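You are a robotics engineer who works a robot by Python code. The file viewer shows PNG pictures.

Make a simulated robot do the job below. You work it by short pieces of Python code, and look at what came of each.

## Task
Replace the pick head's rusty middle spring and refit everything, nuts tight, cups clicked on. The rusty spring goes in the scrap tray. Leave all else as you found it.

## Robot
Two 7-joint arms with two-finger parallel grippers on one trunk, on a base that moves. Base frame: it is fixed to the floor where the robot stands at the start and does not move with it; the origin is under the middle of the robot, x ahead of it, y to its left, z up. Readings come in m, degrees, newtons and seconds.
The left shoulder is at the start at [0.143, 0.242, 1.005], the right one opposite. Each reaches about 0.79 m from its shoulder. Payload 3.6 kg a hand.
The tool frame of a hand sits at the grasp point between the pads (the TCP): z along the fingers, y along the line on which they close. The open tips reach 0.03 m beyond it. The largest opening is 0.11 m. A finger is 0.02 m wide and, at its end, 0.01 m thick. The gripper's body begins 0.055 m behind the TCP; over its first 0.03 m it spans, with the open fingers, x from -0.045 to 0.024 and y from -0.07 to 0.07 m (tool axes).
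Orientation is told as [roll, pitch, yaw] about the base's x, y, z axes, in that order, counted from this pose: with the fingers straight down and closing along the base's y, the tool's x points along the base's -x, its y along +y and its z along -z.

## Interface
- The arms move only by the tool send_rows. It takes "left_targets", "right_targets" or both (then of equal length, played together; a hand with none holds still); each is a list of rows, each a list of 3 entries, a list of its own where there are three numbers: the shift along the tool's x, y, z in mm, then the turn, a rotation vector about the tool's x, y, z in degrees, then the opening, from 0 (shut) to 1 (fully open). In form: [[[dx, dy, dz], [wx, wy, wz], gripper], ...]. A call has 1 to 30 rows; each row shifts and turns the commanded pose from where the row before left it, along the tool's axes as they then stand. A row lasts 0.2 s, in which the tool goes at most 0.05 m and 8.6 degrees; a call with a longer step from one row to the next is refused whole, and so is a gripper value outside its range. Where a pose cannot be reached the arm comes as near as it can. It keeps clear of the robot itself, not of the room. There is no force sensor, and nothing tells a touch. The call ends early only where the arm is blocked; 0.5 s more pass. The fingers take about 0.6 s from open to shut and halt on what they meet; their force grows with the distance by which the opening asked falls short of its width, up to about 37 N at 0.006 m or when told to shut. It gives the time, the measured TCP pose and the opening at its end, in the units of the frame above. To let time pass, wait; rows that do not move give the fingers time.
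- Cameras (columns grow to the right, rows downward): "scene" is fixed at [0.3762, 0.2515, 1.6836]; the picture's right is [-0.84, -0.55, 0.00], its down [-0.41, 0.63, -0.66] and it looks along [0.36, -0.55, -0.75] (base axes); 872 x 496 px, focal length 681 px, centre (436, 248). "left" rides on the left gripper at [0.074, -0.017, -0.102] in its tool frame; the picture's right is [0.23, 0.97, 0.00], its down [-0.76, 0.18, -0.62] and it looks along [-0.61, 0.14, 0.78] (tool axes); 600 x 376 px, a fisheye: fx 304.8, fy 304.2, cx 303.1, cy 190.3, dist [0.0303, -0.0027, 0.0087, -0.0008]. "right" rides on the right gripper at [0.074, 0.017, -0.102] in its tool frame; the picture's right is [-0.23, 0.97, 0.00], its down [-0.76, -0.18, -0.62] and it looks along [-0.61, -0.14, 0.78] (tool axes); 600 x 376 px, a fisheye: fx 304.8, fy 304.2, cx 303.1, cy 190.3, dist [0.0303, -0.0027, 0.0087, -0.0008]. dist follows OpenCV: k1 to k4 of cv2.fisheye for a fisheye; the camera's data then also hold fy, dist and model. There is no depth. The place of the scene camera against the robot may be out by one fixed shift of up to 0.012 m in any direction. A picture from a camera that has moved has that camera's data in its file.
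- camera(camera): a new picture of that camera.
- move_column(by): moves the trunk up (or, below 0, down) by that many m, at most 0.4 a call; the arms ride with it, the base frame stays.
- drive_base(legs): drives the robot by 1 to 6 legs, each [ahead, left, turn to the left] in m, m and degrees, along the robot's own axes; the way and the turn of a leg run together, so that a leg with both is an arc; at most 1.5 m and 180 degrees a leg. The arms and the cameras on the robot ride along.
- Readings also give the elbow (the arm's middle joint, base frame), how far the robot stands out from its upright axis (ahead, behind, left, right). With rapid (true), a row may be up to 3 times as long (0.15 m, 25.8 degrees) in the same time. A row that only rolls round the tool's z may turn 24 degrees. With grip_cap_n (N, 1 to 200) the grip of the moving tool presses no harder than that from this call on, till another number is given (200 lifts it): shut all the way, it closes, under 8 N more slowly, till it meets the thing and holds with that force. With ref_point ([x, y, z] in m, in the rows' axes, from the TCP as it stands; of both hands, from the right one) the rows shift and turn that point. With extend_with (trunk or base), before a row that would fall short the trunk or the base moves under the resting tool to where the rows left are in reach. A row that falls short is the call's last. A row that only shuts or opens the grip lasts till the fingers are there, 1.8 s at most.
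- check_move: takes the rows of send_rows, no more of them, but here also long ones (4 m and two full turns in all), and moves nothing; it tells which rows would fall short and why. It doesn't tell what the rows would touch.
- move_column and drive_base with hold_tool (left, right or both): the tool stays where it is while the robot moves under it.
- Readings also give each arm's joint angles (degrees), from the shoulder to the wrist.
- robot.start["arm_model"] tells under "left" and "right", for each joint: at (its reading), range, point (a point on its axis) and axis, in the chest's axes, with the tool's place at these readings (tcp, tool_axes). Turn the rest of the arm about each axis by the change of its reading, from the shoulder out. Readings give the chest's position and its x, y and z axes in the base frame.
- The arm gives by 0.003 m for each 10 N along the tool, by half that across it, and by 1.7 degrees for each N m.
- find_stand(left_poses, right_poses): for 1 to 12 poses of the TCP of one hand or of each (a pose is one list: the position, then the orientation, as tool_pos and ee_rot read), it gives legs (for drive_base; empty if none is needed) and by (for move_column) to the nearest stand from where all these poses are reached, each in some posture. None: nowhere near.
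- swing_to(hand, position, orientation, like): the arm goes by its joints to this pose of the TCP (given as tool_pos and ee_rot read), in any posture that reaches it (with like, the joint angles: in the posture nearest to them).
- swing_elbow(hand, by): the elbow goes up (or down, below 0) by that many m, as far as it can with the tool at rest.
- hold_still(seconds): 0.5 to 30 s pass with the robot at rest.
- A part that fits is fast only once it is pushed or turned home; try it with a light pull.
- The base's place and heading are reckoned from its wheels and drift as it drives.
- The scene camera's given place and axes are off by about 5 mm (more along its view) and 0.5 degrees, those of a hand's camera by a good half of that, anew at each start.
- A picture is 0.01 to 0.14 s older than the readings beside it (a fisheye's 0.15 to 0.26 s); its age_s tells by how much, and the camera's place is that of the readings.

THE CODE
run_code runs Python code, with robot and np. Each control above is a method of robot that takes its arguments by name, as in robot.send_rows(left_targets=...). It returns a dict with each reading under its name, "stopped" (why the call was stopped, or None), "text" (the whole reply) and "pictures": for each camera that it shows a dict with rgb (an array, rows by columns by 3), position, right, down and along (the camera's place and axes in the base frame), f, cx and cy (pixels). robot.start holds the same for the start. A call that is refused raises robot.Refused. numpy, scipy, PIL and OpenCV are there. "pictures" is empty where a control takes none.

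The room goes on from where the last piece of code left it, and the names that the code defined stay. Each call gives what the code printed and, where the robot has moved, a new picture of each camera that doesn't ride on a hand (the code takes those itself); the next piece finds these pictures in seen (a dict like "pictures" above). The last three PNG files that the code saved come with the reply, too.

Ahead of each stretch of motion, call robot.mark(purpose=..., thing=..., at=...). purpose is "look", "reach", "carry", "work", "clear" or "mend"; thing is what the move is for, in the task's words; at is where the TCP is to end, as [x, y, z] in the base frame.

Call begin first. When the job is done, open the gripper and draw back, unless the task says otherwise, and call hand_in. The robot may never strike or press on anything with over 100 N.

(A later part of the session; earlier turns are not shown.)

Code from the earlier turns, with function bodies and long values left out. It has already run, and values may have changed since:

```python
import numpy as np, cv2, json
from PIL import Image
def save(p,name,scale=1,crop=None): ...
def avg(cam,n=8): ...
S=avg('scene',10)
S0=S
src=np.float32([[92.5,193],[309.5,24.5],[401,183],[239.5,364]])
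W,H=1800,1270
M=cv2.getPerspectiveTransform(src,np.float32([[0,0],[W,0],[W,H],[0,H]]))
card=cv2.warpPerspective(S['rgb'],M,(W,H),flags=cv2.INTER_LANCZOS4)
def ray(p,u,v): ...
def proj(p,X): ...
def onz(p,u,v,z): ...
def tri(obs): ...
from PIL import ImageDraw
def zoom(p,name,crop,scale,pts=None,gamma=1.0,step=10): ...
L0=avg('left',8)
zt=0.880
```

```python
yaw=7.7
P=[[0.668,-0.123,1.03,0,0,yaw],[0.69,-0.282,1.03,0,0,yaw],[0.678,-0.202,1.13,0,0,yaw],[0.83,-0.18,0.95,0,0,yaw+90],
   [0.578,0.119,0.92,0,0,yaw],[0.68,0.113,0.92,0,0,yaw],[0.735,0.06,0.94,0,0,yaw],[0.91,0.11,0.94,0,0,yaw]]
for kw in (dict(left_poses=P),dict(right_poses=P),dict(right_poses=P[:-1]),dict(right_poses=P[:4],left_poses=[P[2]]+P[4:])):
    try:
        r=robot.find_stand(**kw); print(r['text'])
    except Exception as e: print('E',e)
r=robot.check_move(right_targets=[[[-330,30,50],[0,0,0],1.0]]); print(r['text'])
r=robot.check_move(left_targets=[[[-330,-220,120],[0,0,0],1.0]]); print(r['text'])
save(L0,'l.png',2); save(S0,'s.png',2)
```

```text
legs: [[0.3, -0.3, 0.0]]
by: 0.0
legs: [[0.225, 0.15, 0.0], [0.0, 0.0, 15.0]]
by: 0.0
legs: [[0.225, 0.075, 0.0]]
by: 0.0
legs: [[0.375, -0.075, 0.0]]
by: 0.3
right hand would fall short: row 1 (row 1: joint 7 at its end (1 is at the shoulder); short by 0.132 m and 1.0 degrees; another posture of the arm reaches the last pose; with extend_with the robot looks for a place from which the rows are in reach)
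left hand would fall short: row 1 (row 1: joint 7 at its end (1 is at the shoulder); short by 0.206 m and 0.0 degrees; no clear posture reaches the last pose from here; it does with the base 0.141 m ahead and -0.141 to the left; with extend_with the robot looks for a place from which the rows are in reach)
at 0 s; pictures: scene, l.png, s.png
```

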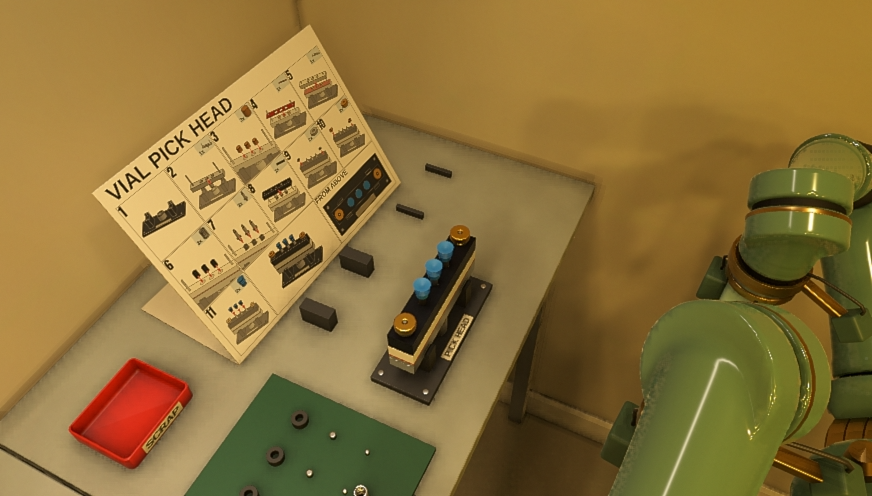

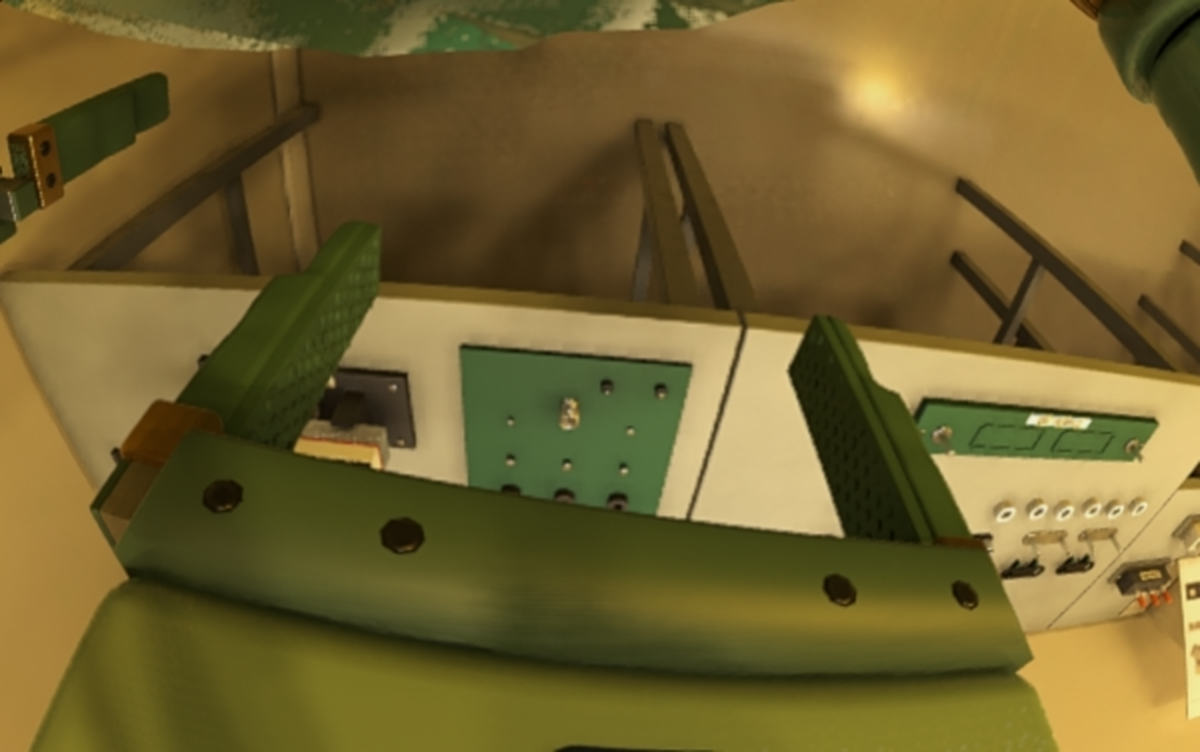

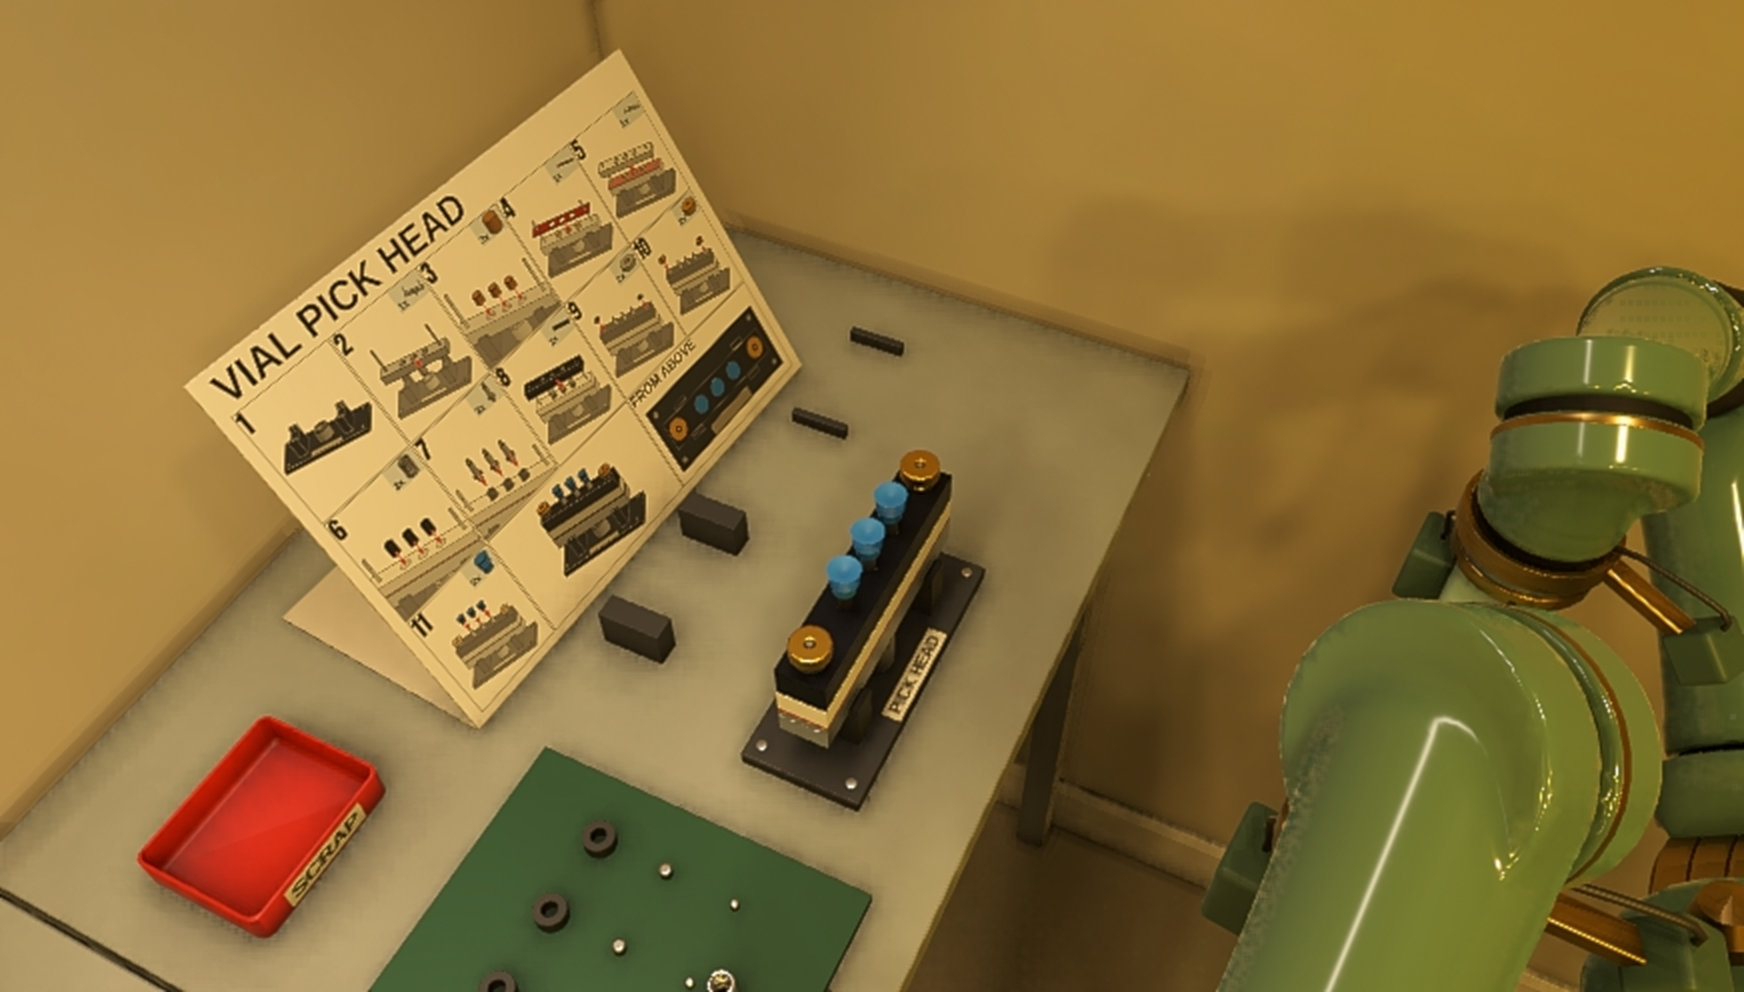

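```python
from scipy.spatial.transform import Rotation as Rot
from scipy.optimize import least_squares
AM=robot.start['arm_model']
R0m=np.diag([-1.,1,-1])
def rpy2R(rpy): return Rot.from_euler('xyz',rpy,degrees=True).as_matrix()@R0m
def R2rpy(R): return Rot.from_matrix(R@R0m).as_euler('xyz',degrees=True)
def rodr(a,t):
    K=np.array([[0,-a[2],a[1]],[a[2],0,-a[0]],[-a[1],a[0],0]]); return np.eye(3)+np.sin(t)*K+(1-np.cos(t))*K@K
def fk(h,q,full=False):
    m=AM[h]; R=np.eye(3); t=np.zeros(3); pts=[]; axs=[]
    for i in range(7):
        a=np.array(m['axis'][i]);a/=np.linalg.norm(a);p=np.array(m['point'][i])
        pts.append(R@p+t); axs.append(R@a)
        Ri=rodr(a,np.radians(q[i]-m['at'][i])); t=t+R@(p-Ri@p); R=R@Ri
    T=R@np.array(m['tcp'])+t; Rt=R@np.array(m['tool_axes']).T
    return (T,Rt,np.array(pts),np.array(axs)) if full else (T,Rt)
def chest(rd): return np.array(rd['chest position']),np.array(rd['chest axes']).T
cp,cR=chest(robot.start)
for h in ('left','right'):
    T,Rt,pts,axs=fk(h,robot.start[h+'_joint angles'],True); print(cp+cR@T,R2rpy(cR@Rt)); print((cR@pts.T).T+cp)
    T,Rt,pts,axs=fk(h,np.zeros(7),True); print(T,Rt,pts,axs)
def ik(h,cp,cR,P,Rd,q0,it=60,center=0.05):
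    rg=np.array(AM[h]['range']);mid=rg.mean(1);hw=(rg[:,1]-rg[:,0])/2
    Pd=cR.T@(np.array(P)-cp);Rc=cR.T@Rd;q=np.array(q0,float)
    for k in range(it):
        T,Rt,pts,axs=fk(h,q,True)
        e=np.r_[Pd-T,0.2*Rot.from_matrix(Rc@Rt.T).as_rotvec()]
        J=np.vstack([np.cross(axs,T-pts).T,0.2*axs.T])
        Ji=J.T@np.linalg.inv(J@J.T+1e-5*np.eye(6))
        g=-((q-mid)/hw)**5*center*(k<it-8)*4
        dq=Ji@e+(np.eye(7)-Ji@J)@g
        dq*=min(1,0.3/max(np.abs(dq).max(),1e-9))
        q=np.clip(q+np.degrees(dq),rg[:,0],rg[:,1])
    T,Rt,pts,axs=fk(h,q,True)
    err=np.linalg.norm(np.r_[Pd-T,0.2*Rot.from_matrix(Rc@Rt.T).as_rotvec()])
    return q,err,cp+cR@pts[3]
np.set_printoptions(precision=3,suppress=True,linewidth=160)
rng=np.random.default_rng(0)
for dz,pit,cx in ((0,20,.1245),(0.2,20,.1245),(0.35,20,.1245)):
  c=np.array([cx+0.225,0.1,1.0125+dz]);Rc=Rot.from_euler('y',pit,degrees=True).as_matrix()
  print('dz',dz)
  for q0 in (robot.start['right_joint angles'],[100,50,-50,80,60,-100,60]):
    for p in P:
        q,e,el=ik('right',c,Rc,p[:3],rpy2R(p[3:]),q0); print(p,q.round(0),round(e,4),el)
    print()
```

```text
[0.347  0.0193 1.1804] [-0.0119  0.0963  0.1783]
[[0.1426 0.1737 1.0059]
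 [0.1426 0.2417 1.0059]
 [0.1972 0.2631 1.0789]
 [0.3244 0.2851 1.2575]
 [0.3433 0.2053 1.3088]
 [0.3473 0.0194 1.3703]
 [0.3472 0.0195 1.3154]]
[ 0.0199  0.2417 -0.7899] [[-1.      0.0001  0.0005]
 [ 0.0001  1.     -0.0001]
 [-0.0005 -0.0001 -1.    ]] [[ 0.0193  0.1738  0.0001]
 [ 0.0193  0.2418  0.0001]
 [ 0.0193  0.2418 -0.0935]
 [ 0.0486  0.2418 -0.3119]
 [ 0.0195  0.2418 -0.4041]
 [ 0.0197  0.2418 -0.6   ]
 [ 0.0198  0.2418 -0.6549]] [[ 0.     -1.      0.0001]
 [ 1.      0.0001  0.0007]
 [-0.0006  0.0001  1.    ]
 [-0.     -1.      0.0001]
 [-0.0005  0.0001  1.    ]
 [-0.0003 -0.8659  0.5002]
 [-0.0005  0.0001  1.    ]]
[ 0.3397 -0.2313  1.0863] [0.0567 0.0182 0.0079]
[[ 0.1426 -0.1737  1.0059]
 [ 0.1426 -0.2417  1.0059]
 [ 0.1851 -0.3184  1.0389]
 [ 0.296  -0.4814  1.1371]
 [ 0.3221 -0.409   1.1954]
 [ 0.3397 -0.2315  1.2763]
 [ 0.3397 -0.2314  1.2213]]
[ 0.0199 -0.2417 -0.7898] [[-1.     -0.0001  0.0006]
 [-0.      1.     -0.0002]
 [-0.0006 -0.0002 -1.    ]] [[ 0.0193 -0.1736  0.0001]
 [ 0.0193 -0.2416  0.0001]
 [ 0.0194 -0.2416 -0.0935]
 [ 0.0488 -0.2416 -0.3119]
 [ 0.0197 -0.2416 -0.404 ]
 [ 0.0197 -0.2416 -0.5998]
 [ 0.0198 -0.2417 -0.6548]] [[ 0.     -1.      0.0001]
 [-1.     -0.     -0.0007]
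 [ 0.0007 -0.0001 -1.    ]
 [ 0.     -1.      0.0002]
 [ 0.0006 -0.0002 -1.    ]
 [ 0.0003 -0.866  -0.5   ]
 [ 0.0006 -0.0002 -1.    ]]
dz 0
[0.668, -0.123, 1.03, 0, 0, 7.7] [ 150.   52.  -95.  116. -102.  128. -167.] 0.0 [ 0.536 -0.368  1.142]
[0.69, -0.282, 1.03, 0, 0, 7.7] [ 170.   65. -133.  106. -110.  131. -172.] 0.1111 [ 0.461 -0.414  1.129]
[0.678, -0.202, 1.13, 0, 0, 7.7] [ 170.   49. -123.   97. -103.  141. -172.] 0.1156 [ 0.493 -0.361  1.192]
[0.83, -0.18, 0.95, 0, 0, 97.7] [ 148.   40. -126.   85.  -92.  102. -172.] 0.3596 [ 0.578 -0.323  1.151]
[0.578, 0.119, 0.92, 0, 0, 7.7] [ 133.    9.  -88.  120.  -98.  101. -108.] 0.0 [ 0.654 -0.159  1.131]
[0.68, 0.113, 0.92, 0, 0, 7.7] [ 133.   11.  -95.  104.  -99.  102. -129.] 0.0 [ 0.655 -0.175  1.127]
[0.735, 0.06, 0.94, 0, 0, 7.7] [ 135.   19.  -98.   98. -100.  105. -144.] 0.0 [ 0.645 -0.215  1.133]
[0.91, 0.11, 0.94, 0, 0, 7.7] [ 124.  -23. -118.    3.  -98.  124. -172.] 0.1156 [0.64  0.004 1.06 ]

[0.668, -0.123, 1.03, 0, 0, 7.7] [ 156.   51. -103.  116.  164. -123.   99.] 0.0208 [ 0.524 -0.366  1.159]
[0.69, -0.282, 1.03, 0, 0, 7.7] [ 167.   68. -119.  105.  164. -139.   82.] 0.0244 [ 0.457 -0.42   1.118]
[0.678, -0.202, 1.13, 0, 0, 7.7] [ 170.   48. -126.   97.  164. -139.   84.] 0.1189 [ 0.495 -0.36   1.192]
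[0.83, -0.18, 0.95, 0, 0, 97.7] [ 129.   45.  -94.   85.  146. -125.  -14.] 0.0 [ 0.597 -0.341  1.082]
[0.578, 0.119, 0.92, 0, 0, 7.7] [138.   9. -91. 120. 144. -95. 130.] 0.0 [ 0.645 -0.16   1.151]
[0.68, 0.113, 0.92, 0, 0, 7.7] [ 131.   12.  -92.  104.  143. -105.  117.] 0.0 [ 0.66  -0.176  1.115]
[0.735, 0.06, 0.94, 0, 0, 7.7] [ 131.   19.  -92.   98.  146. -112.  108.] 0.0 [ 0.653 -0.217  1.112]
[0.91, 0.11, 0.94, 0, 0, 7.7] [ 121.  -23.  -29.    4.   78. -127.   63.] 0.0139 [ 0.639 -0.007  1.087]

dz 0.2
[0.668, -0.123, 1.03, 0, 0, 7.7] [ 125.   57. -105.  131. -116.  100. -146.] 0.0 [ 0.556 -0.388  1.25 ]
[0.69, -0.282, 1.03, 0, 0, 7.7] [ 132.   79. -112.  120. -120.  107. -172.] 0.035 [ 0.45  -0.443  1.228]
[0.678, -0.202, 1.13, 0, 0, 7.7] [ 142.   68. -103.  124. -112.  120. -172.] 0.0042 [ 0.493 -0.42   1.276]
[0.83, -0.18, 0.95, 0, 0, 97.7] [ 129.   39. -132.   89.  -93.   72. -172.] 0.2998 [ 0.615 -0.323  1.271]
[0.578, 0.119, 0.92, 0, 0, 7.7] [ 114.    3. -112.  121. -122.   82.  -93.] 0.0 [ 0.681 -0.131  1.215]
[0.68, 0.113, 0.92, 0, 0, 7.7] [ 113.    8. -111.  104. -116.   82. -115.] 0.0 [ 0.681 -0.157  1.213]
[0.735, 0.06, 0.94, 0, 0, 7.7] [ 116.   17. -111.  101. -112.   83. -129.] 0.0 [ 0.674 -0.206  1.226]
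[0.91, 0.11, 0.94, 0, 0, 7.7] [ 105.  -18. -109.   15. -104.   97. -172.] 0.0431 [ 0.654 -0.02   1.17 ]

[0.668, -0.123, 1.03, 0, 0, 7.7] [ 115.   58.  -93.  131.  128. -108.  100.] 0.0 [ 0.557 -0.39   1.223]
[0.69, -0.282, 1.03, 0, 0, 7.7] [  97.   80.  -73.  120.  129. -117.   71.] 0.0 [ 0.451 -0.443  1.196]
[0.678, -0.202, 1.13, 0, 0, 7.7] [ 134.   68.  -95.  123.  151. -124.   92.] 0.0 [ 0.498 -0.421  1.262]
[0.83, -0.18, 0.95, 0, 0, 97.7] [  95.   47.  -79.   89.  114. -108.  -22.] 0.0 [ 0.595 -0.349  1.15 ]
[0.578, 0.119, 0.92, 0, 0, 7.7] [ 104.    6. -105.  121.  106.  -95.  138.] 0.0 [ 0.679 -0.146  1.168]
[0.68, 0.113, 0.92, 0, 0, 7.7] [ 100.   11.  -97.  104.  109. -101.  118.] 0.0 [ 0.674 -0.174  1.147]
[0.735, 0.06, 0.94, 0, 0, 7.7] [ 101.   20.  -93.  101.  113. -103.  107.] 0.0 [ 0.667 -0.22   1.157]
[0.91, 0.11, 0.94, 0, 0, 7.7] [  98.  -19.  -61.   14.   89. -105.   56.] 0.0 [ 0.652 -0.017  1.163]

dz 0.35
[0.668, -0.123, 1.03, 0, 0, 7.7] [ 106.   53. -115.  125. -132.   82. -135.] 0.0 [ 0.576 -0.374  1.331]
[0.69, -0.282, 1.03, 0, 0, 7.7] [ 102.   75. -108.  114. -126.   81. -169.] 0.0 [ 0.473 -0.436  1.333]
[0.678, -0.202, 1.13, 0, 0, 7.7] [ 118.   70. -107.  128. -123.   97. -160.] 0.0 [ 0.5   -0.425  1.366]
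[0.83, -0.18, 0.95, 0, 0, 97.7] [ 109.   33. -133.   75.  -92.   55. -172.] 0.2874 [ 0.642 -0.291  1.33 ]
[0.578, 0.119, 0.92, 0, 0, 7.7] [  93.    1. -123.  104. -139.   76.  -94.] 0.0 [ 0.661 -0.121  1.248]
[0.68, 0.113, 0.92, 0, 0, 7.7] [  94.    4. -119.   88. -127.   72. -115.] 0.0 [ 0.665 -0.136  1.257]
[0.735, 0.06, 0.94, 0, 0, 7.7] [  98.   12. -117.   87. -122.   71. -126.] 0.0 [ 0.669 -0.18   1.277]
[0.91, 0.11, 0.94, 0, 0, 7.7] [  87.  -22. -106.    2. -106.   82. -172.] 0.0625 [0.621 0.001 1.24 ]

[0.668, -0.123, 1.03, 0, 0, 7.7] [  78.   55.  -81.  125.   98. -104.   94.] 0.0 [ 0.541 -0.381  1.252]
[0.69, -0.282, 1.03, 0, 0, 7.7] [ 62.  74. -61. 114. 100. -95.  59.] 0.0 [ 0.452 -0.435  1.284]
[0.678, -0.202, 1.13, 0, 0, 7.7] [  94.   71.  -79.  128.  118. -109.   84.] 0.0 [ 0.495 -0.426  1.325]
[0.83, -0.18, 0.95, 0, 0, 97.7] [ 73.  38. -69.  75.  92. -95. -35.] 0.0 [ 0.582 -0.314  1.207]
[0.578, 0.119, 0.92, 0, 0, 7.7] [  60.   11.  -90.  104.   78. -113.  122.] 0.0 [ 0.57  -0.17   1.118]
[0.68, 0.113, 0.92, 0, 0, 7.7] [  67.    9.  -84.   88.   81. -105.  103.] 0.0 [ 0.598 -0.162  1.145]
[0.735, 0.06, 0.94, 0, 0, 7.7] [  72.   16.  -81.   87.   86. -103.   94.] 0.0 [ 0.613 -0.199  1.169]
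[0.91, 0.11, 0.94, 0, 0, 7.7] [ 79. -12. -58.  28.  67. -91.  55.] 0.036 [ 0.633 -0.053  1.215]
at 0 s; pictures: none, as the robot has not moved
```

```python
robot.mark(purpose='reach',thing='pick head cups',at=[0.674,-0.17,1.10])
r=robot.move_column(by=0.25); print(r['text']); last=r
R1=avg('right',4); L1=avg('left',4)
save(R1,'r.png',2); save(L1,'l.png',2)
```

```text
time_s: 3.7
left_tool_pos: [0.3484, 0.0194, 1.4297]
left_ee_rot: [-0.1, -0.2, 0.2]
left_gripper_width: 0.11
left_joint angles: [149.7, 9.6, -96.1, 73.8, -89.7, 136.3, -161.7]
left_elbow: [0.2362, 0.2648, 1.5106]
right_tool_pos: [0.3408, -0.2306, 1.3335]
right_ee_rot: [0.3, 0.0, 0.1]
right_gripper_width: 0.11
right_joint angles: [140.5, 50.8, -93.5, 110.2, -104.0, 139.0, -168.0]
right_elbow: [0.2061, -0.4658, 1.4132]
trunk travel left (down, up): [-0.375, 0.388]
robot x, y, heading: [-0.0008, -0.0007, 0.2]
stands out: [0.402, 0.27, 0.331, 0.531]
chest position: [0.0326, 0.0004, 1.2606]
chest axes: [[0.996, 0.0, -0.0898], [0.0, 1.0, 0.0001], [0.0898, -0.0001, 0.996]]
at 4 s; pictures: scene, r.png, l.png
```

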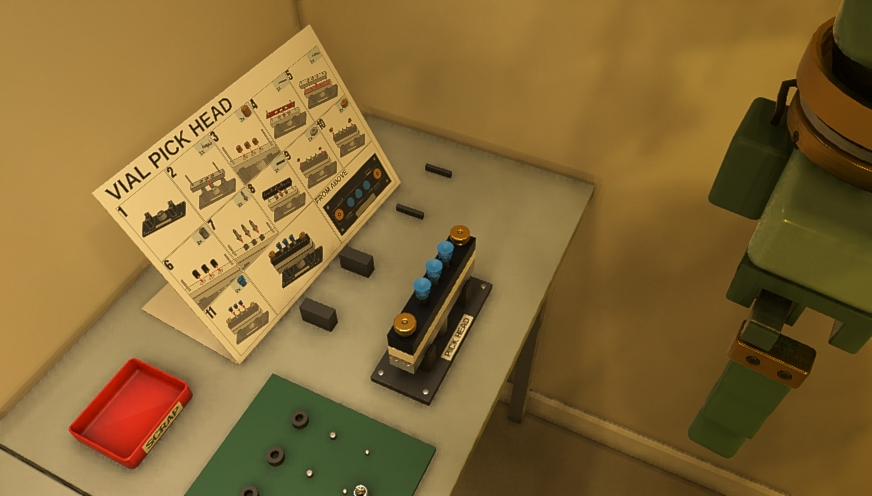

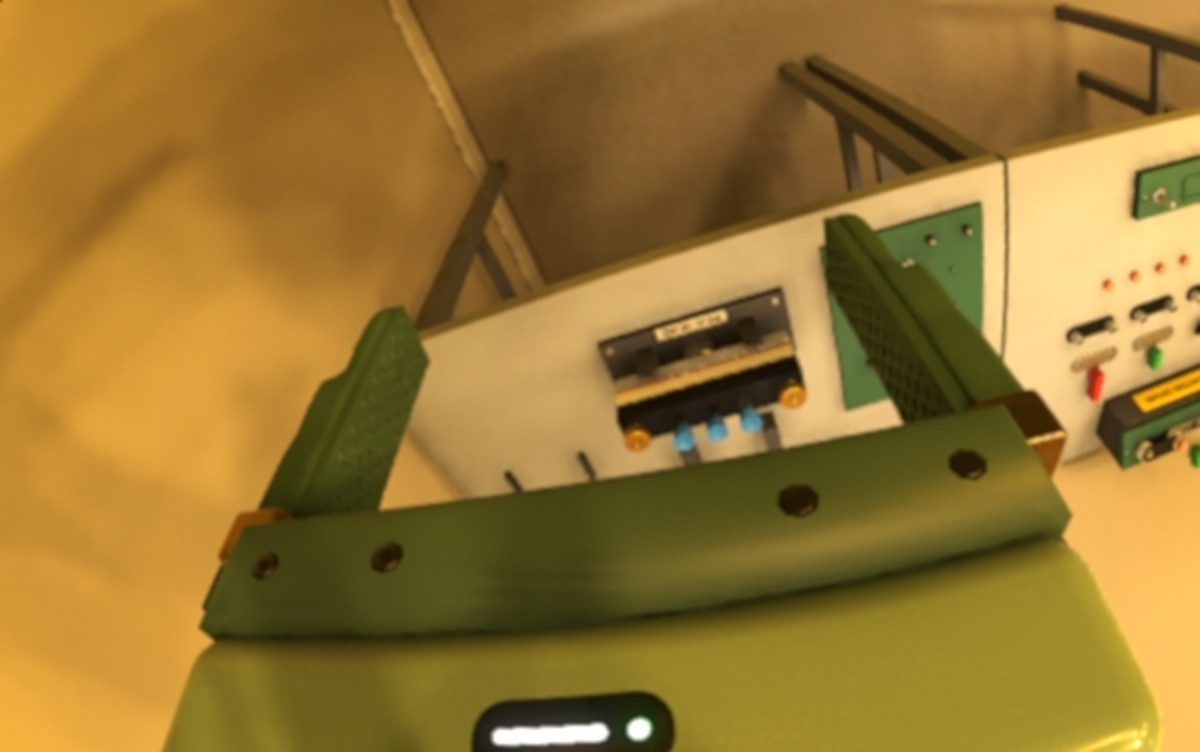

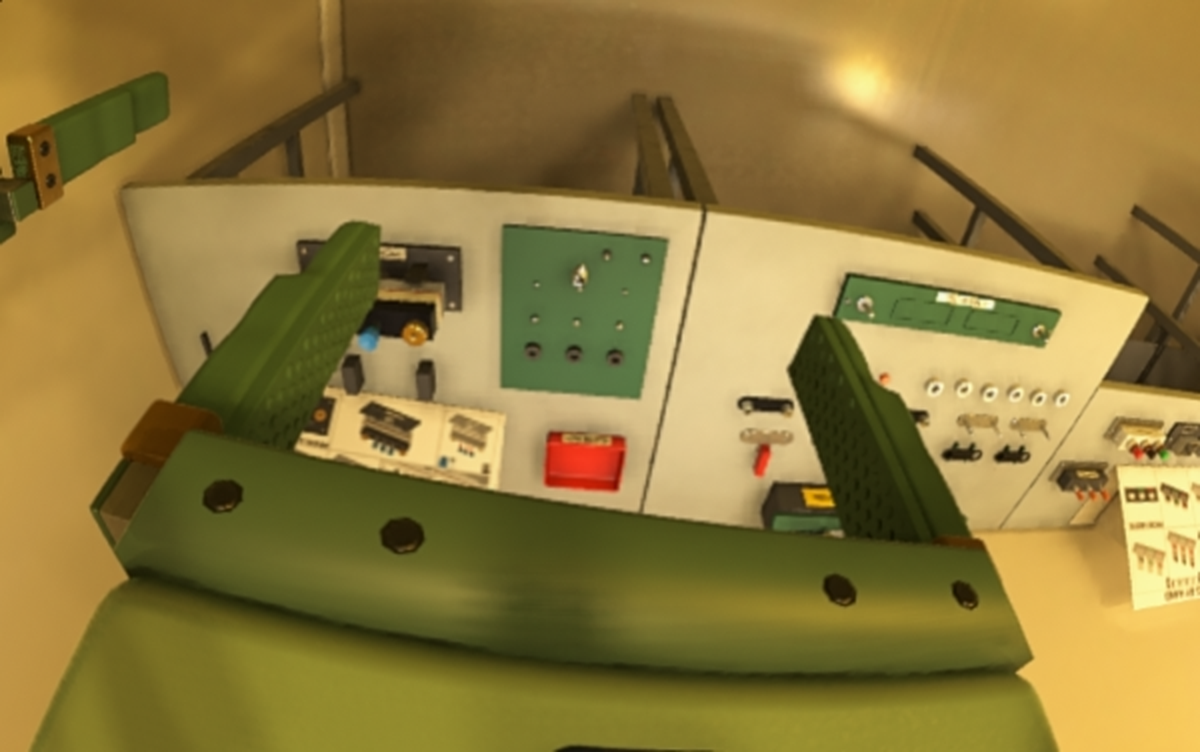

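```python
print('legs',onz(L1,320,48.5,0),onz(L1,332,49.5,0),onz(L0,322,61,0),onz(L0,337,63,0),onz(L1,176,42,0),onz(R1,395,34,0))
print('edge',onz(L1,353,104,.88),onz(L1,250,95,.88),onz(L1,64,94,.88))
print('tray',onz(L1,273,217,.905),onz(L1,312,218,.905),onz(L1,310,245,.905),onz(L1,273,243,.905))
print(tri([(S0,404.3,321.7),(R1,396,198.5),(L1,207,167)]))
print(tri([(S0,459.7,232),(R1,318.5,220)]))
print(tri([(S0,421.7,284.5),(R1,375.5,211.5),(L1,184,170.5)]))
cp,cR=chest(last)
Y=-82.3
PP=[[0.668,-0.123,1.03,0,0,Y],[0.69,-0.282,1.03,0,0,Y],[0.678,-0.202,1.13,0,0,Y],[0.83,-0.18,0.95,0,0,Y],
   [0.578,0.119,0.92,0,0,Y],[0.68,0.113,0.92,0,0,Y],[0.735,0.06,0.94,0,0,Y],[0.905,0.10,0.95,0,-25,Y]]
for bx,by,bh in ((0.22,0.08,7.7),(0.22,0.12,7.7),(0.22,0.06,20),(0.22,0.04,30)):
    Rb=Rot.from_euler('z',bh,degrees=True).as_matrix(); c=np.array([bx,by,0])+Rb@cp; Rc=Rb@cR
    print(bx,by,bh,'shoulder',c+Rc@np.array([.0193,-.2416,0]))
    for p in PP:
        Rd=Rot.from_euler('y',p[4],degrees=True).as_matrix()@rpy2R([0,0,p[5]])
        q,e,el=ik('right',c,Rc,p[:3],Rd,[100,40,-100,100,-110,90,-60]); print(p,q.round(0),round(e,4),el)
```

```text
legs [0.576 0.155 0.   ] [0.566 0.214 0.   ] [0.574 0.153 0.   ] [0.567 0.216 0.   ] [ 0.674 -0.573  0.   ] [0.577 0.16  0.   ]
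edge [0.508 0.173 0.88 ] [ 0.54 -0.06  0.88] [ 0.609 -0.574  0.88 ]
tray [0.876 0.055 0.905] [0.854 0.164 0.905] [0.969 0.187 0.905] [0.987 0.073 0.905]
(array([ 0.668, -0.121,  1.003]), [2.59, 2.66, 3.04])
(array([ 0.686, -0.279,  1.006]), [4.02, 4.02])
(array([ 0.673, -0.166,  1.024]), [2.85, 3.06, 2.64])
0.22 0.08 7.7 shoulder [ 0.304 -0.152  1.259]
[0.668, -0.123, 1.03, 0, 0, -82.3] [  99.   57. -102.  116. -122.   97.  -61.] 0.0 [ 0.527 -0.372  1.266]
[0.69, -0.282, 1.03, 0, 0, -82.3] [  93.   76.  -94.  106. -124.  101.  -92.] 0.0 [ 0.445 -0.432  1.252]
[0.678, -0.202, 1.13, 0, 0, -82.3] [ 113.   68. -100.  112. -119.  114.  -84.] 0.0 [ 0.478 -0.41   1.299]
[0.83, -0.18, 0.95, 0, 0, -82.3] [  88.   41. -102.   64. -112.   87.  -92.] 0.0 [ 0.579 -0.297  1.223]
[0.578, 0.119, 0.92, 0, 0, -82.3] [  91.   11. -113.  105. -124.   80.  -16.] 0.0 [ 0.615 -0.145  1.223]
[0.68, 0.113, 0.92, 0, 0, -82.3] [  89.   12. -109.   84. -118.   82.  -39.] 0.0 [ 0.614 -0.148  1.215]
[0.735, 0.06, 0.94, 0, 0, -82.3] [  90.   19. -107.   80. -115.   84.  -52.] 0.0 [ 0.614 -0.185  1.225]
[0.905, 0.1, 0.95, 0, -25, -82.3] [  85.   -4. -106.   30. -119.   66.  -66.] 0.0 [ 0.598 -0.063  1.198]
0.22 0.12 7.7 shoulder [ 0.304 -0.112  1.259]
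[0.668, -0.123, 1.03, 0, 0, -82.3] [  97.   64. -100.  116. -123.   99.  -68.] 0.0 [ 0.501 -0.356  1.26 ]
[0.69, -0.282, 1.03, 0, 0, -82.3] [  91.   80.  -92.  102. -123.  101.  -99.] 0.0 [ 0.428 -0.4    1.251]
[0.678, -0.202, 1.13, 0, 0, -82.3] [ 113.   73.  -99.  111. -122.  117.  -92.] 0.0 [ 0.455 -0.384  1.29 ]
[0.83, -0.18, 0.95, 0, 0, -82.3] [  88.   44. -102.   62. -112.   87.  -97.] 0.0 [ 0.569 -0.274  1.223]
[0.578, 0.119, 0.92, 0, 0, -82.3] [  91.   19. -114.  111. -127.   81.  -17.] 0.0 [ 0.613 -0.145  1.224]
[0.68, 0.113, 0.92, 0, 0, -82.3] [  89.   19. -110.   91. -120.   81.  -39.] 0.0 [ 0.612 -0.147  1.218]
[0.735, 0.06, 0.94, 0, 0, -82.3] [  90.   26. -107.   85. -117.   84.  -54.] 0.0 [ 0.608 -0.181  1.227]
[0.905, 0.1, 0.95, 0, -25, -82.3] [  88.    6. -108.   43. -121.   65.  -60.] 0.0 [ 0.611 -0.075  1.209]
0.22 0.06 20 shoulder [ 0.351 -0.149  1.259]
[0.668, -0.123, 1.03, 0, 0, -82.3] [  92.   75.  -95.  127. -127.  102.  -57.] 0.0 [ 0.554 -0.387  1.251]
[0.69, -0.282, 1.03, 0, 0, -82.3] [  69.   96.  -74.  116. -121.   96.  -86.] 0.0 [ 0.455 -0.444  1.269]
[0.678, -0.202, 1.13, 0, 0, -82.3] [ 101.   87.  -84.  123. -126.  124.  -84.] 0.0 [ 0.5   -0.424  1.267]
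[0.83, -0.18, 0.95, 0, 0, -82.3] [  85.   61.  -98.   81. -117.   87.  -83.] 0.0 [ 0.601 -0.335  1.226]
[0.578, 0.119, 0.92, 0, 0, -82.3] [  90.   22. -114.  113. -128.   81.   -6.] 0.0 [ 0.662 -0.134  1.222]
[0.68, 0.113, 0.92, 0, 0, -82.3] [  89.   26. -109.   96. -122.   81.  -29.] 0.0 [ 0.662 -0.155  1.218]
[0.735, 0.06, 0.94, 0, 0, -82.3] [  90.   35. -107.   93. -120.   84.  -42.] 0.0 [ 0.658 -0.202  1.227]
[0.905, 0.1, 0.95, 0, -25, -82.3] [  90.   19. -111.   58. -126.   68.  -46.] 0.0 [ 0.661 -0.116  1.224]
0.22 0.04 30 shoulder [ 0.385 -0.143  1.259]
[0.668, -0.123, 1.03, 0, 0, -82.3] [  78.   89.  -82.  135. -128.  101.  -53.] 0.0 [ 0.573 -0.394  1.252]
[0.69, -0.282, 1.03, 0, 0, -82.3] [  58.  114.  -73.  123. -110.   81.  -79.] 0.0 [ 0.47  -0.437  1.325]
[0.678, -0.202, 1.13, 0, 0, -82.3] [  64.  106.  -51.  131. -114.  111.  -76.] 0.0 [ 0.501 -0.43   1.307]
[0.83, -0.18, 0.95, 0, 0, -82.3] [  77.   77.  -90.   91. -120.   86.  -78.] 0.0 [ 0.616 -0.353  1.229]
[0.578, 0.119, 0.92, 0, 0, -82.3] [  89.   31. -113.  118. -132.   83.    0.] 0.0 [ 0.696 -0.122  1.218]
[0.68, 0.113, 0.92, 0, 0, -82.3] [  88.   37. -108.  103. -125.   82.  -22.] 0.0 [ 0.696 -0.156  1.216]
[0.735, 0.06, 0.94, 0, 0, -82.3] [  88.   47. -105.  102. -124.   85.  -36.] 0.0 [ 0.69  -0.21   1.224]
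[0.905, 0.1, 0.95, 0, -25, -82.3] [  92.   33. -112.   72. -131.   70.  -37.] 0.0 [ 0.698 -0.135  1.233]
at 4 s; pictures: none, as the robot has not moved
```

```python
r=robot.drive_base(legs=[[0.222,0.042,20]]); print(r['text']); last=r
R2=avg('right',4); L2=avg('left',4)
save(R2,'r.png',2); save(L2,'l.png',2)
```

```text
time_s: 7.2
left_tool_pos: [0.535, 0.2227, 1.4285]
left_ee_rot: [-0.1, 0.0, 20.6]
left_gripper_width: 0.11
left_joint angles: [149.7, 9.5, -96.2, 73.6, -89.7, 136.5, -161.9]
left_elbow: [0.3464, 0.4134, 1.5116]
right_tool_pos: [0.6172, -0.0146, 1.3332]
right_ee_rot: [0.3, -0.1, 20.5]
right_gripper_width: 0.11
right_joint angles: [140.7, 50.8, -93.6, 110.1, -104.0, 139.1, -168.2]
right_elbow: [0.5727, -0.2822, 1.4137]
trunk travel left (down, up): [-0.374, 0.389]
robot x, y, heading: [0.2175, 0.0803, 20.4]
stands out: [0.402, 0.303, 0.331, 0.531]
chest position: [0.2472, 0.0939, 1.2613]
chest axes: [[0.9333, 0.3477, -0.09], [-0.3491, 0.9371, 0.0], [0.0843, 0.0314, 0.9959]]
at 7 s; pictures: scene, r.png, l.png
```

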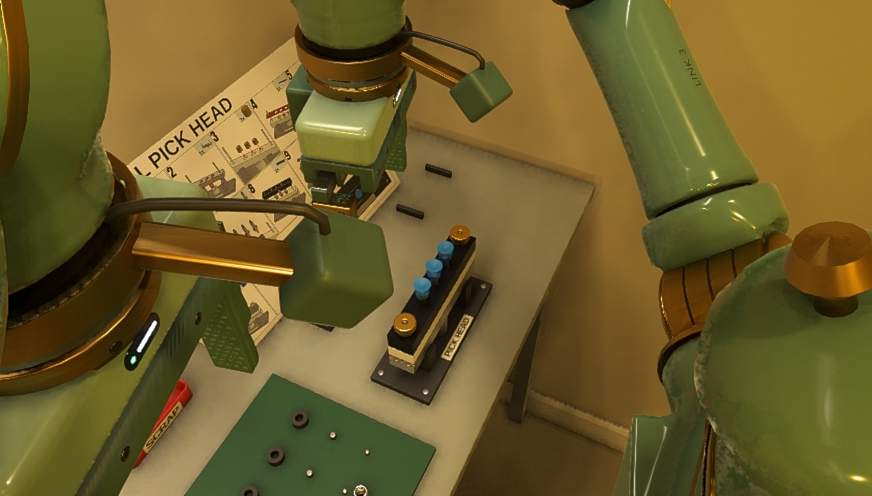

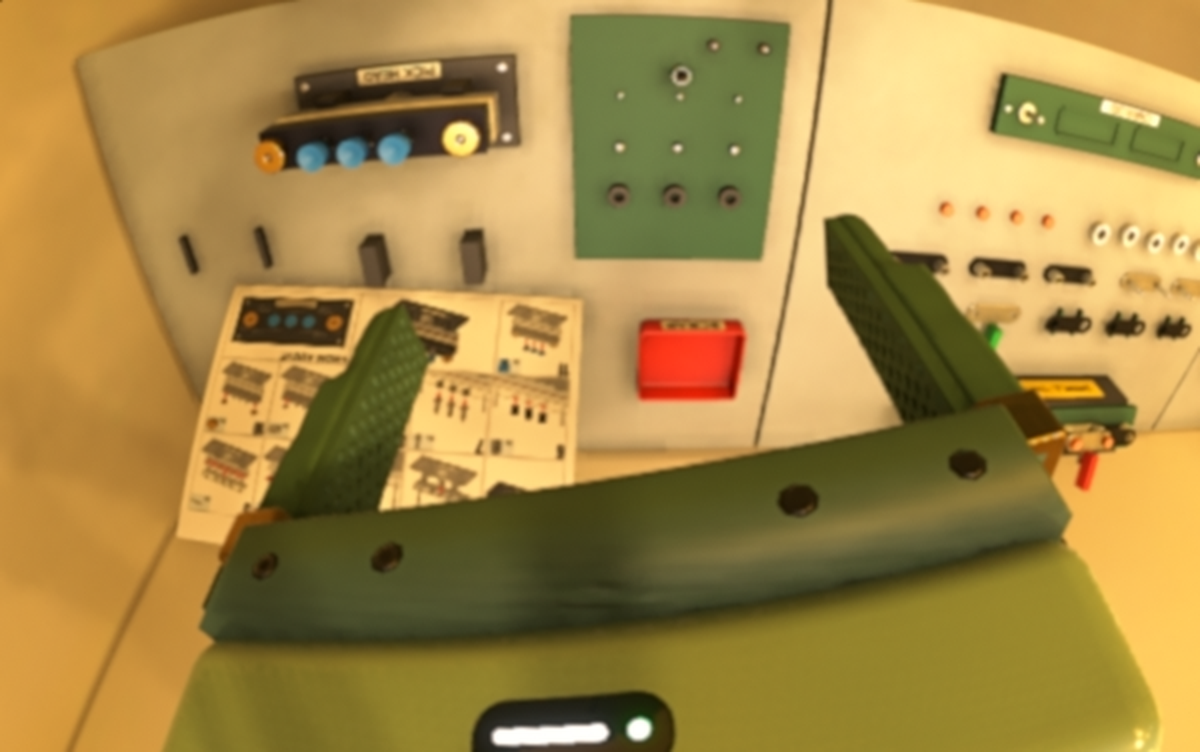

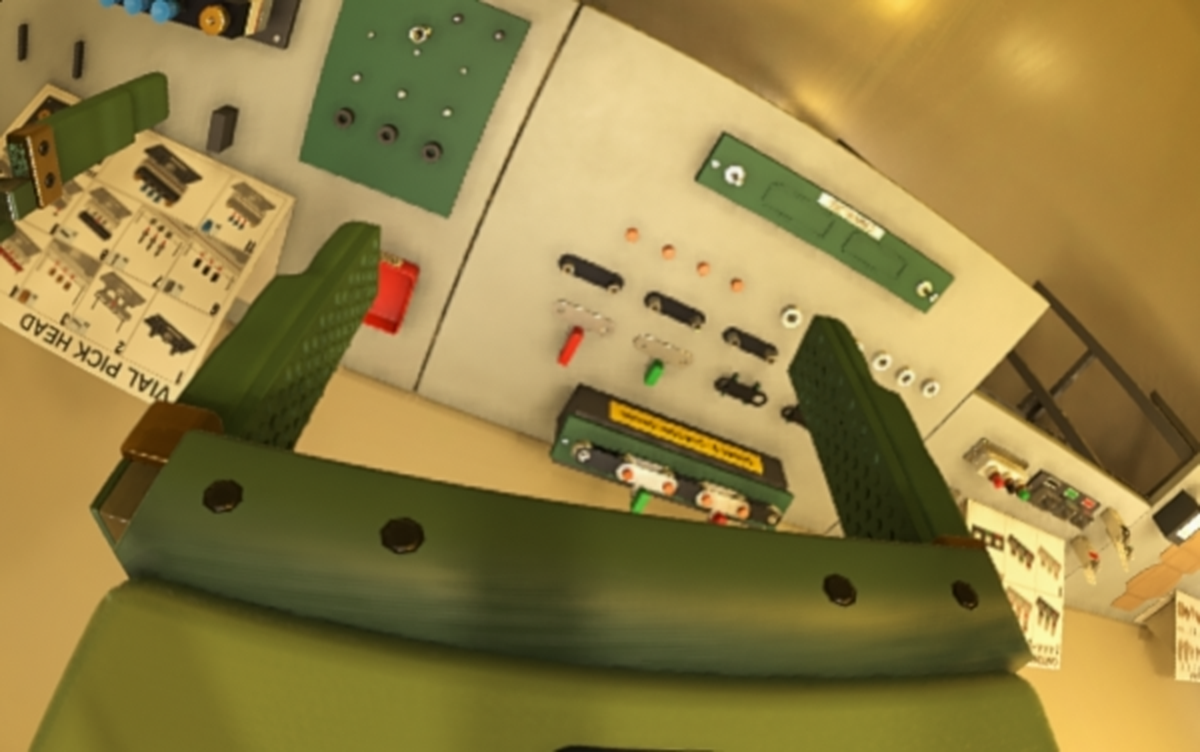

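```python
from scipy.spatial.transform import Slerp
def Ryaw(y): return rpy2R([0,0,y])
C=dict(p=np.array(last['right_tool_pos'],float),R=rpy2R(last['right_ee_rot']),g=1.0)
LOG=[]
def gw(w): return float(np.clip(w/0.11,0,1))
def plan(wps,smooth=0):
    ps=[C['p'].copy()];Rs=[C['R'].copy()];gs=[C['g']]
    for w in wps:
        p0,R0_,g0=ps[-1],Rs[-1],gs[-1]
        p1=np.array(w.get('p',p0),float)+np.array(w.get('d',[0,0,0]),float)
        R1_=w['R'] if 'R' in w else (Ryaw(w['yaw']) if 'yaw' in w else R0_)
        g1=gw(w['w']) if 'w' in w else g0
        rv=Rot.from_matrix(R0_.T@R1_).as_rotvec()
        n=w.get('n',int(max(1,np.ceil(np.linalg.norm(p1-p0)*1000/w.get('v',36)),np.ceil(np.degrees(np.linalg.norm(rv))/w.get('vr',8)))))
        for i in range(1,n+1):
            s=i/n; ps.append(p0+(p1-p0)*s); Rs.append(R0_@Rot.from_rotvec(rv*s).as_matrix()); gs.append(g1 if w.get('snap') else g0+(g1-g0)*s)
    for k in range(smooth):
        pp=[ps[0]]+ps+[ps[-1]];RR=[Rs[0]]+Rs+[Rs[-1]];gg=[gs[0]]+gs+[gs[-1]]
        ps=[(pp[i]+pp[i+1])/2 for i in range(len(pp)-1)]
        Rs=[RR[i]@Rot.from_rotvec(Rot.from_matrix(RR[i].T@RR[i+1]).as_rotvec()/2).as_matrix() for i in range(len(RR)-1)]
        gs=[(gg[i]+gg[i+1])/2 for i in range(len(gg)-1)]
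    rows=[]
    for i in range(1,len(ps)):
        d=Rs[i-1].T@(ps[i]-ps[i-1])*1000; w=np.degrees(Rot.from_matrix(Rs[i-1].T@Rs[i]).as_rotvec())
        rows.append([[round(float(x),4) for x in d],[round(float(x),4) for x in w],round(float(gs[i]),5)])
    return rows,ps,Rs,gs
def report(r,tag=''):
    global last
    last=r; pm=np.array(r['right_tool_pos']);Rm=rpy2R(r['right_ee_rot'])
    dr=np.degrees(Rot.from_matrix(Rm@C['R'].T).as_rotvec())
    LOG.append(dict(tag=tag,cp=C['p'].copy(),cR=C['R'].copy(),mp=pm,mR=Rm,w=r['right_gripper_width'],q=r['right_joint angles'],t=r['time_s'],ch=chest(r)))
    print(f"[{len(LOG)-1}] {tag} t={r['time_s']} cmd={np.round(C['p']*1000,1)} meas-cmd={np.round((pm-C['p'])*1000,1)} drot={np.round(dr,2)} w={r['right_gripper_width']} q={np.round(r['right_joint angles']).astype(int)} stop={r['stopped']}")
def move(wps,smooth=0,tag='',**kw):
    rows,ps,Rs,gs=plan(wps,smooth)
    for i in range(0,len(rows),30):
        r=robot.send_rows(right_targets=rows[i:i+30],**kw); j=min(i+30,len(rows))
        C.update(p=ps[j].copy(),R=Rs[j].copy(),g=gs[j])
        if r['stopped']: print(r['text']); break
    report(r,tag); return r
def check(wps,smooth=0):
    rows,*_=plan(wps,smooth); print(len(rows),robot.check_move(right_targets=rows[:30])['text'])
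V={}
def shot(name,n=4):
    p=avg('right',n); p['log']=len(LOG)-1; p['w']=last['right_gripper_width']; V[name]=p; return p
report(last,'start'); shot('v0')
wp=[dict(p=[0.648,-0.15,1.15],yaw=-12,w=0.07)]
check(wp,2)
robot.mark(purpose='reach',thing='left cup',at=[0.674,-0.168,1.04])
r=move(wp,2,'A'); print(r['text'])
p=shot('A'); save(p,'r.png',3)
```

```text
[0] start t=7.2 cmd=[ 617.2  -14.6 1333.2] meas-cmd=[0. 0. 0.] drot=[0. 0. 0.] w=0.11 q=[ 141   51  -94  110 -104  139 -168] stop=None
9 every row is in reach
[1] A t=9.6 cmd=[ 648. -150. 1150.] meas-cmd=[-2.  -2.7  2. ] drot=[-0.06  0.22 -0.1 ] w=0.0698 q=[ 125   85 -103  129 -122  126 -147] stop=None
time_s: 9.6
left_tool_pos: [0.5327, 0.2221, 1.4303]
left_ee_rot: [-0.1, 0.0, 20.6]
left_gripper_width: 0.11
left_joint angles: [149.7, 9.5, -96.2, 73.6, -89.7, 136.5, -161.9]
left_elbow: [0.3464, 0.4134, 1.5116]
right_tool_pos: [0.646, -0.1527, 1.152]
right_ee_rot: [-0.1, 0.2, -12.1]
right_gripper_width: 0.0698
right_joint angles: [124.6, 85.1, -102.9, 129.3, -122.1, 126.3, -147.0]
right_elbow: [0.5041, -0.396, 1.2833]
right joints allow a turn about the tool's z of: [320.0, -20.0]
trunk travel left (down, up): [-0.374, 0.389]
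robot x, y, heading: [0.2174, 0.0802, 20.4]
stands out: [0.402, 0.303, 0.331, 0.617]
chest position: [0.2458, 0.0939, 1.2605]
chest axes: [[0.9334, 0.3476, -0.0895], [-0.349, 0.9371, 0.0002], [0.084, 0.031, 0.996]]
at 10 s; pictures: scene, r.png
```

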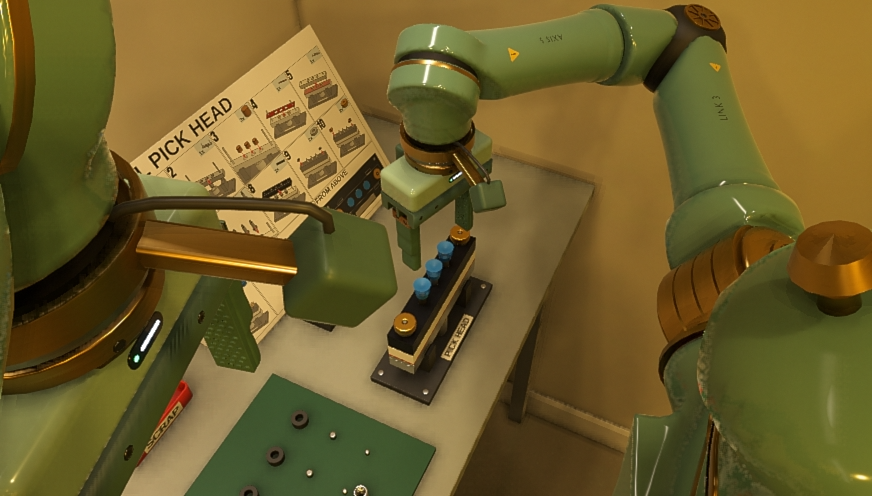

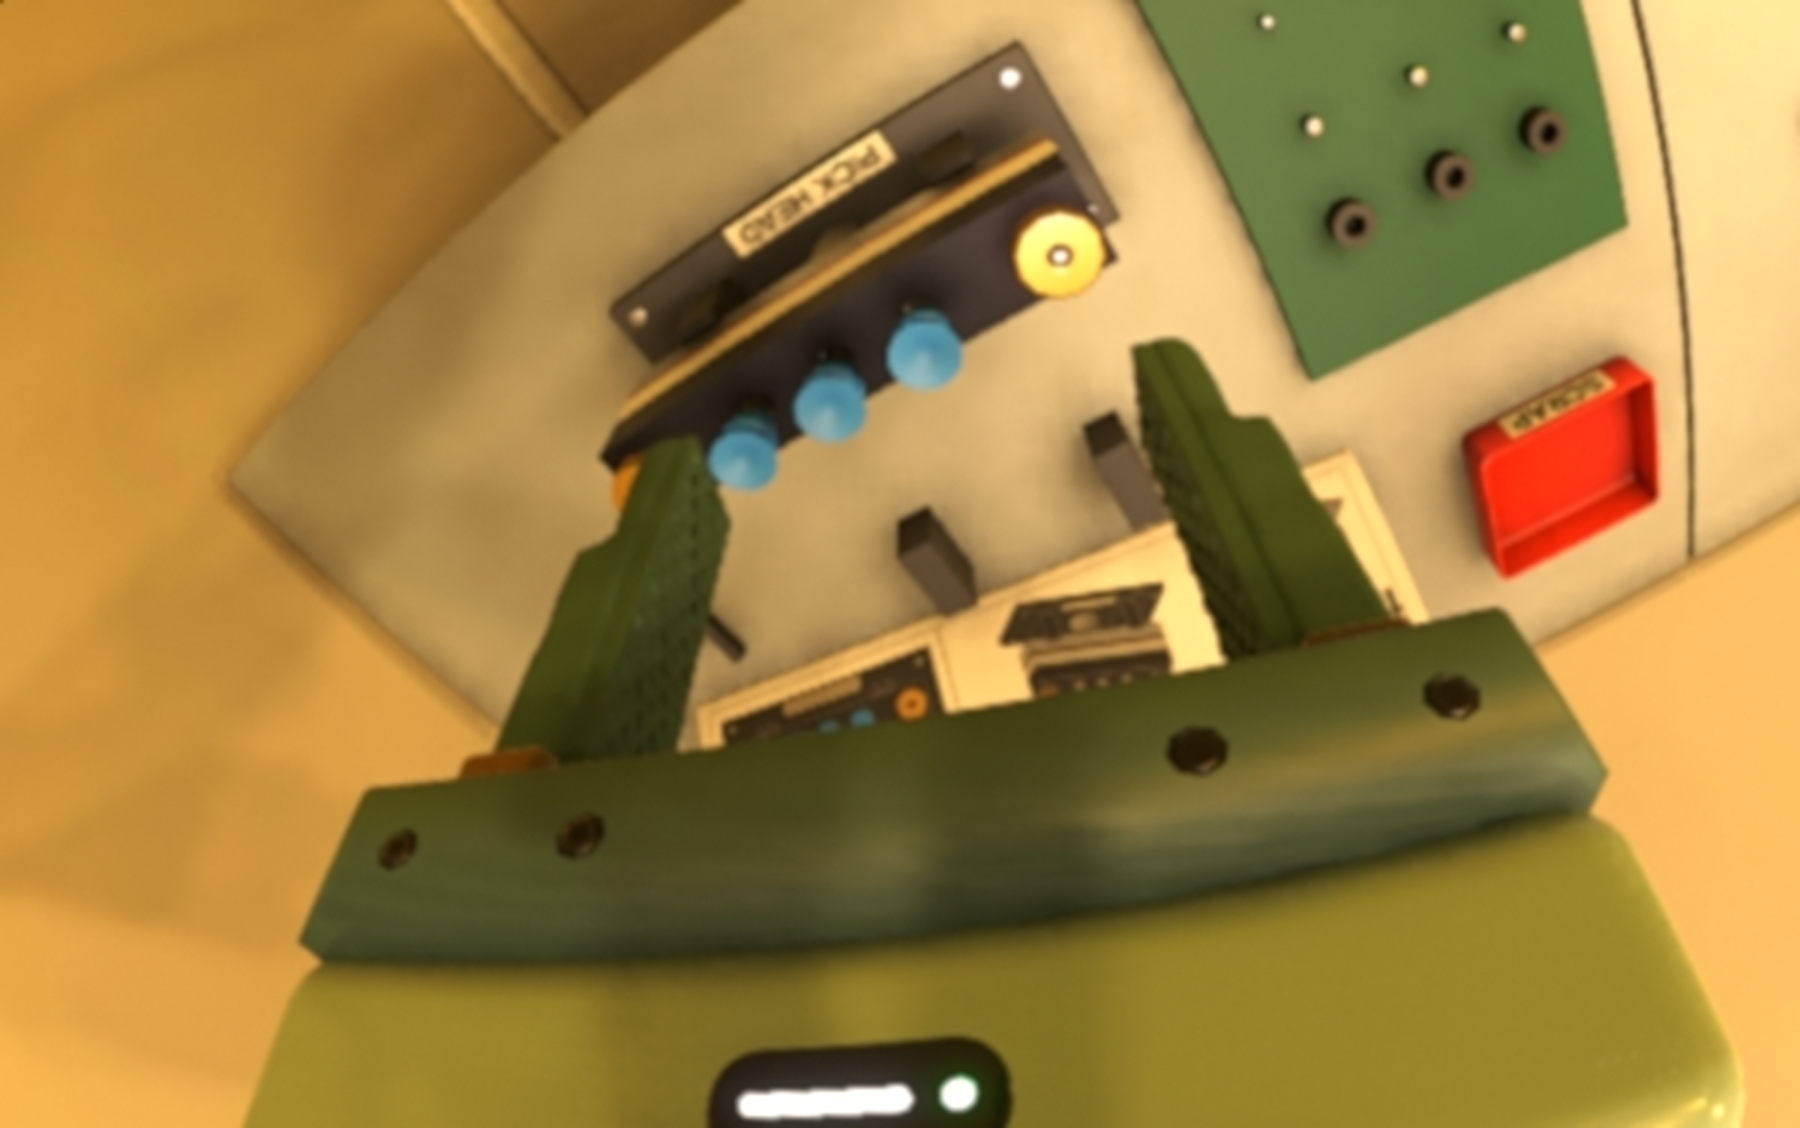

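```python
np.set_printoptions(precision=4,suppress=True,linewidth=160)
A=V['A'];v0=V['v0']
for a,b in (((308,117.5),(197,74.5)),((276.3,135),(175.5,76.5)),((247.5,153.3),(155.5,79)),((353,85),(230,69))):
    print(tri([(A,*a),(v0,*b)]),onz(A,*a,1.024))
X=onz(A,308,117.5,1.024)
wp=[dict(p=[X[0]+0.001,X[1]+0.001,1.083],yaw=-82.3,w=0.042)]
r=move(wp,2,'B'); print(r['text'])
p=shot('B'); save(p,'r.png',3)
```

```text
(array([ 0.6947, -0.1725,  0.9829]), [0.84, 0.84]) [ 0.6781 -0.1655  1.024 ]
(array([ 0.7008, -0.2108,  0.9784]), [0.77, 0.77]) [ 0.6814 -0.197   1.024 ]
(array([ 0.7041, -0.2454,  0.9841]), [1.74, 1.74]) [ 0.6865 -0.2291  1.024 ]
(array([ 0.6842, -0.1206,  0.9764]), [0.29, 0.29]) [ 0.6667 -0.1212  1.024 ]
[2] B t=12.3 cmd=[ 679.1 -164.5 1083. ] meas-cmd=[-3.2 -1.4  2. ] drot=[0.18 0.13 0.1 ] w=0.0424 q=[ 110   86 -102  125 -124  112  -75] stop=None
time_s: 12.3
left_tool_pos: [0.5326, 0.2221, 1.4303]
left_ee_rot: [-0.1, 0.0, 20.6]
left_gripper_width: 0.11
left_joint angles: [149.7, 9.5, -96.2, 73.6, -89.7, 136.5, -161.9]
left_elbow: [0.3464, 0.4134, 1.5116]
right_tool_pos: [0.6759, -0.1659, 1.085]
right_ee_rot: [-0.1, 0.2, -82.2]
right_gripper_width: 0.0424
right_joint angles: [110.4, 85.9, -102.5, 124.8, -123.9, 111.9, -75.1]
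right_elbow: [0.5015, -0.3986, 1.2656]
right joints allow a turn about the tool's z of: [240.0, -90.0]
trunk travel left (down, up): [-0.374, 0.389]
robot x, y, heading: [0.2174, 0.0802, 20.4]
stands out: [0.405, 0.303, 0.331, 0.617]
chest position: [0.2458, 0.0939, 1.2605]
chest axes: [[0.9334, 0.3476, -0.0894], [-0.349, 0.9371, 0.0002], [0.0839, 0.031, 0.996]]
at 12 s; pictures: scene, r.png
```

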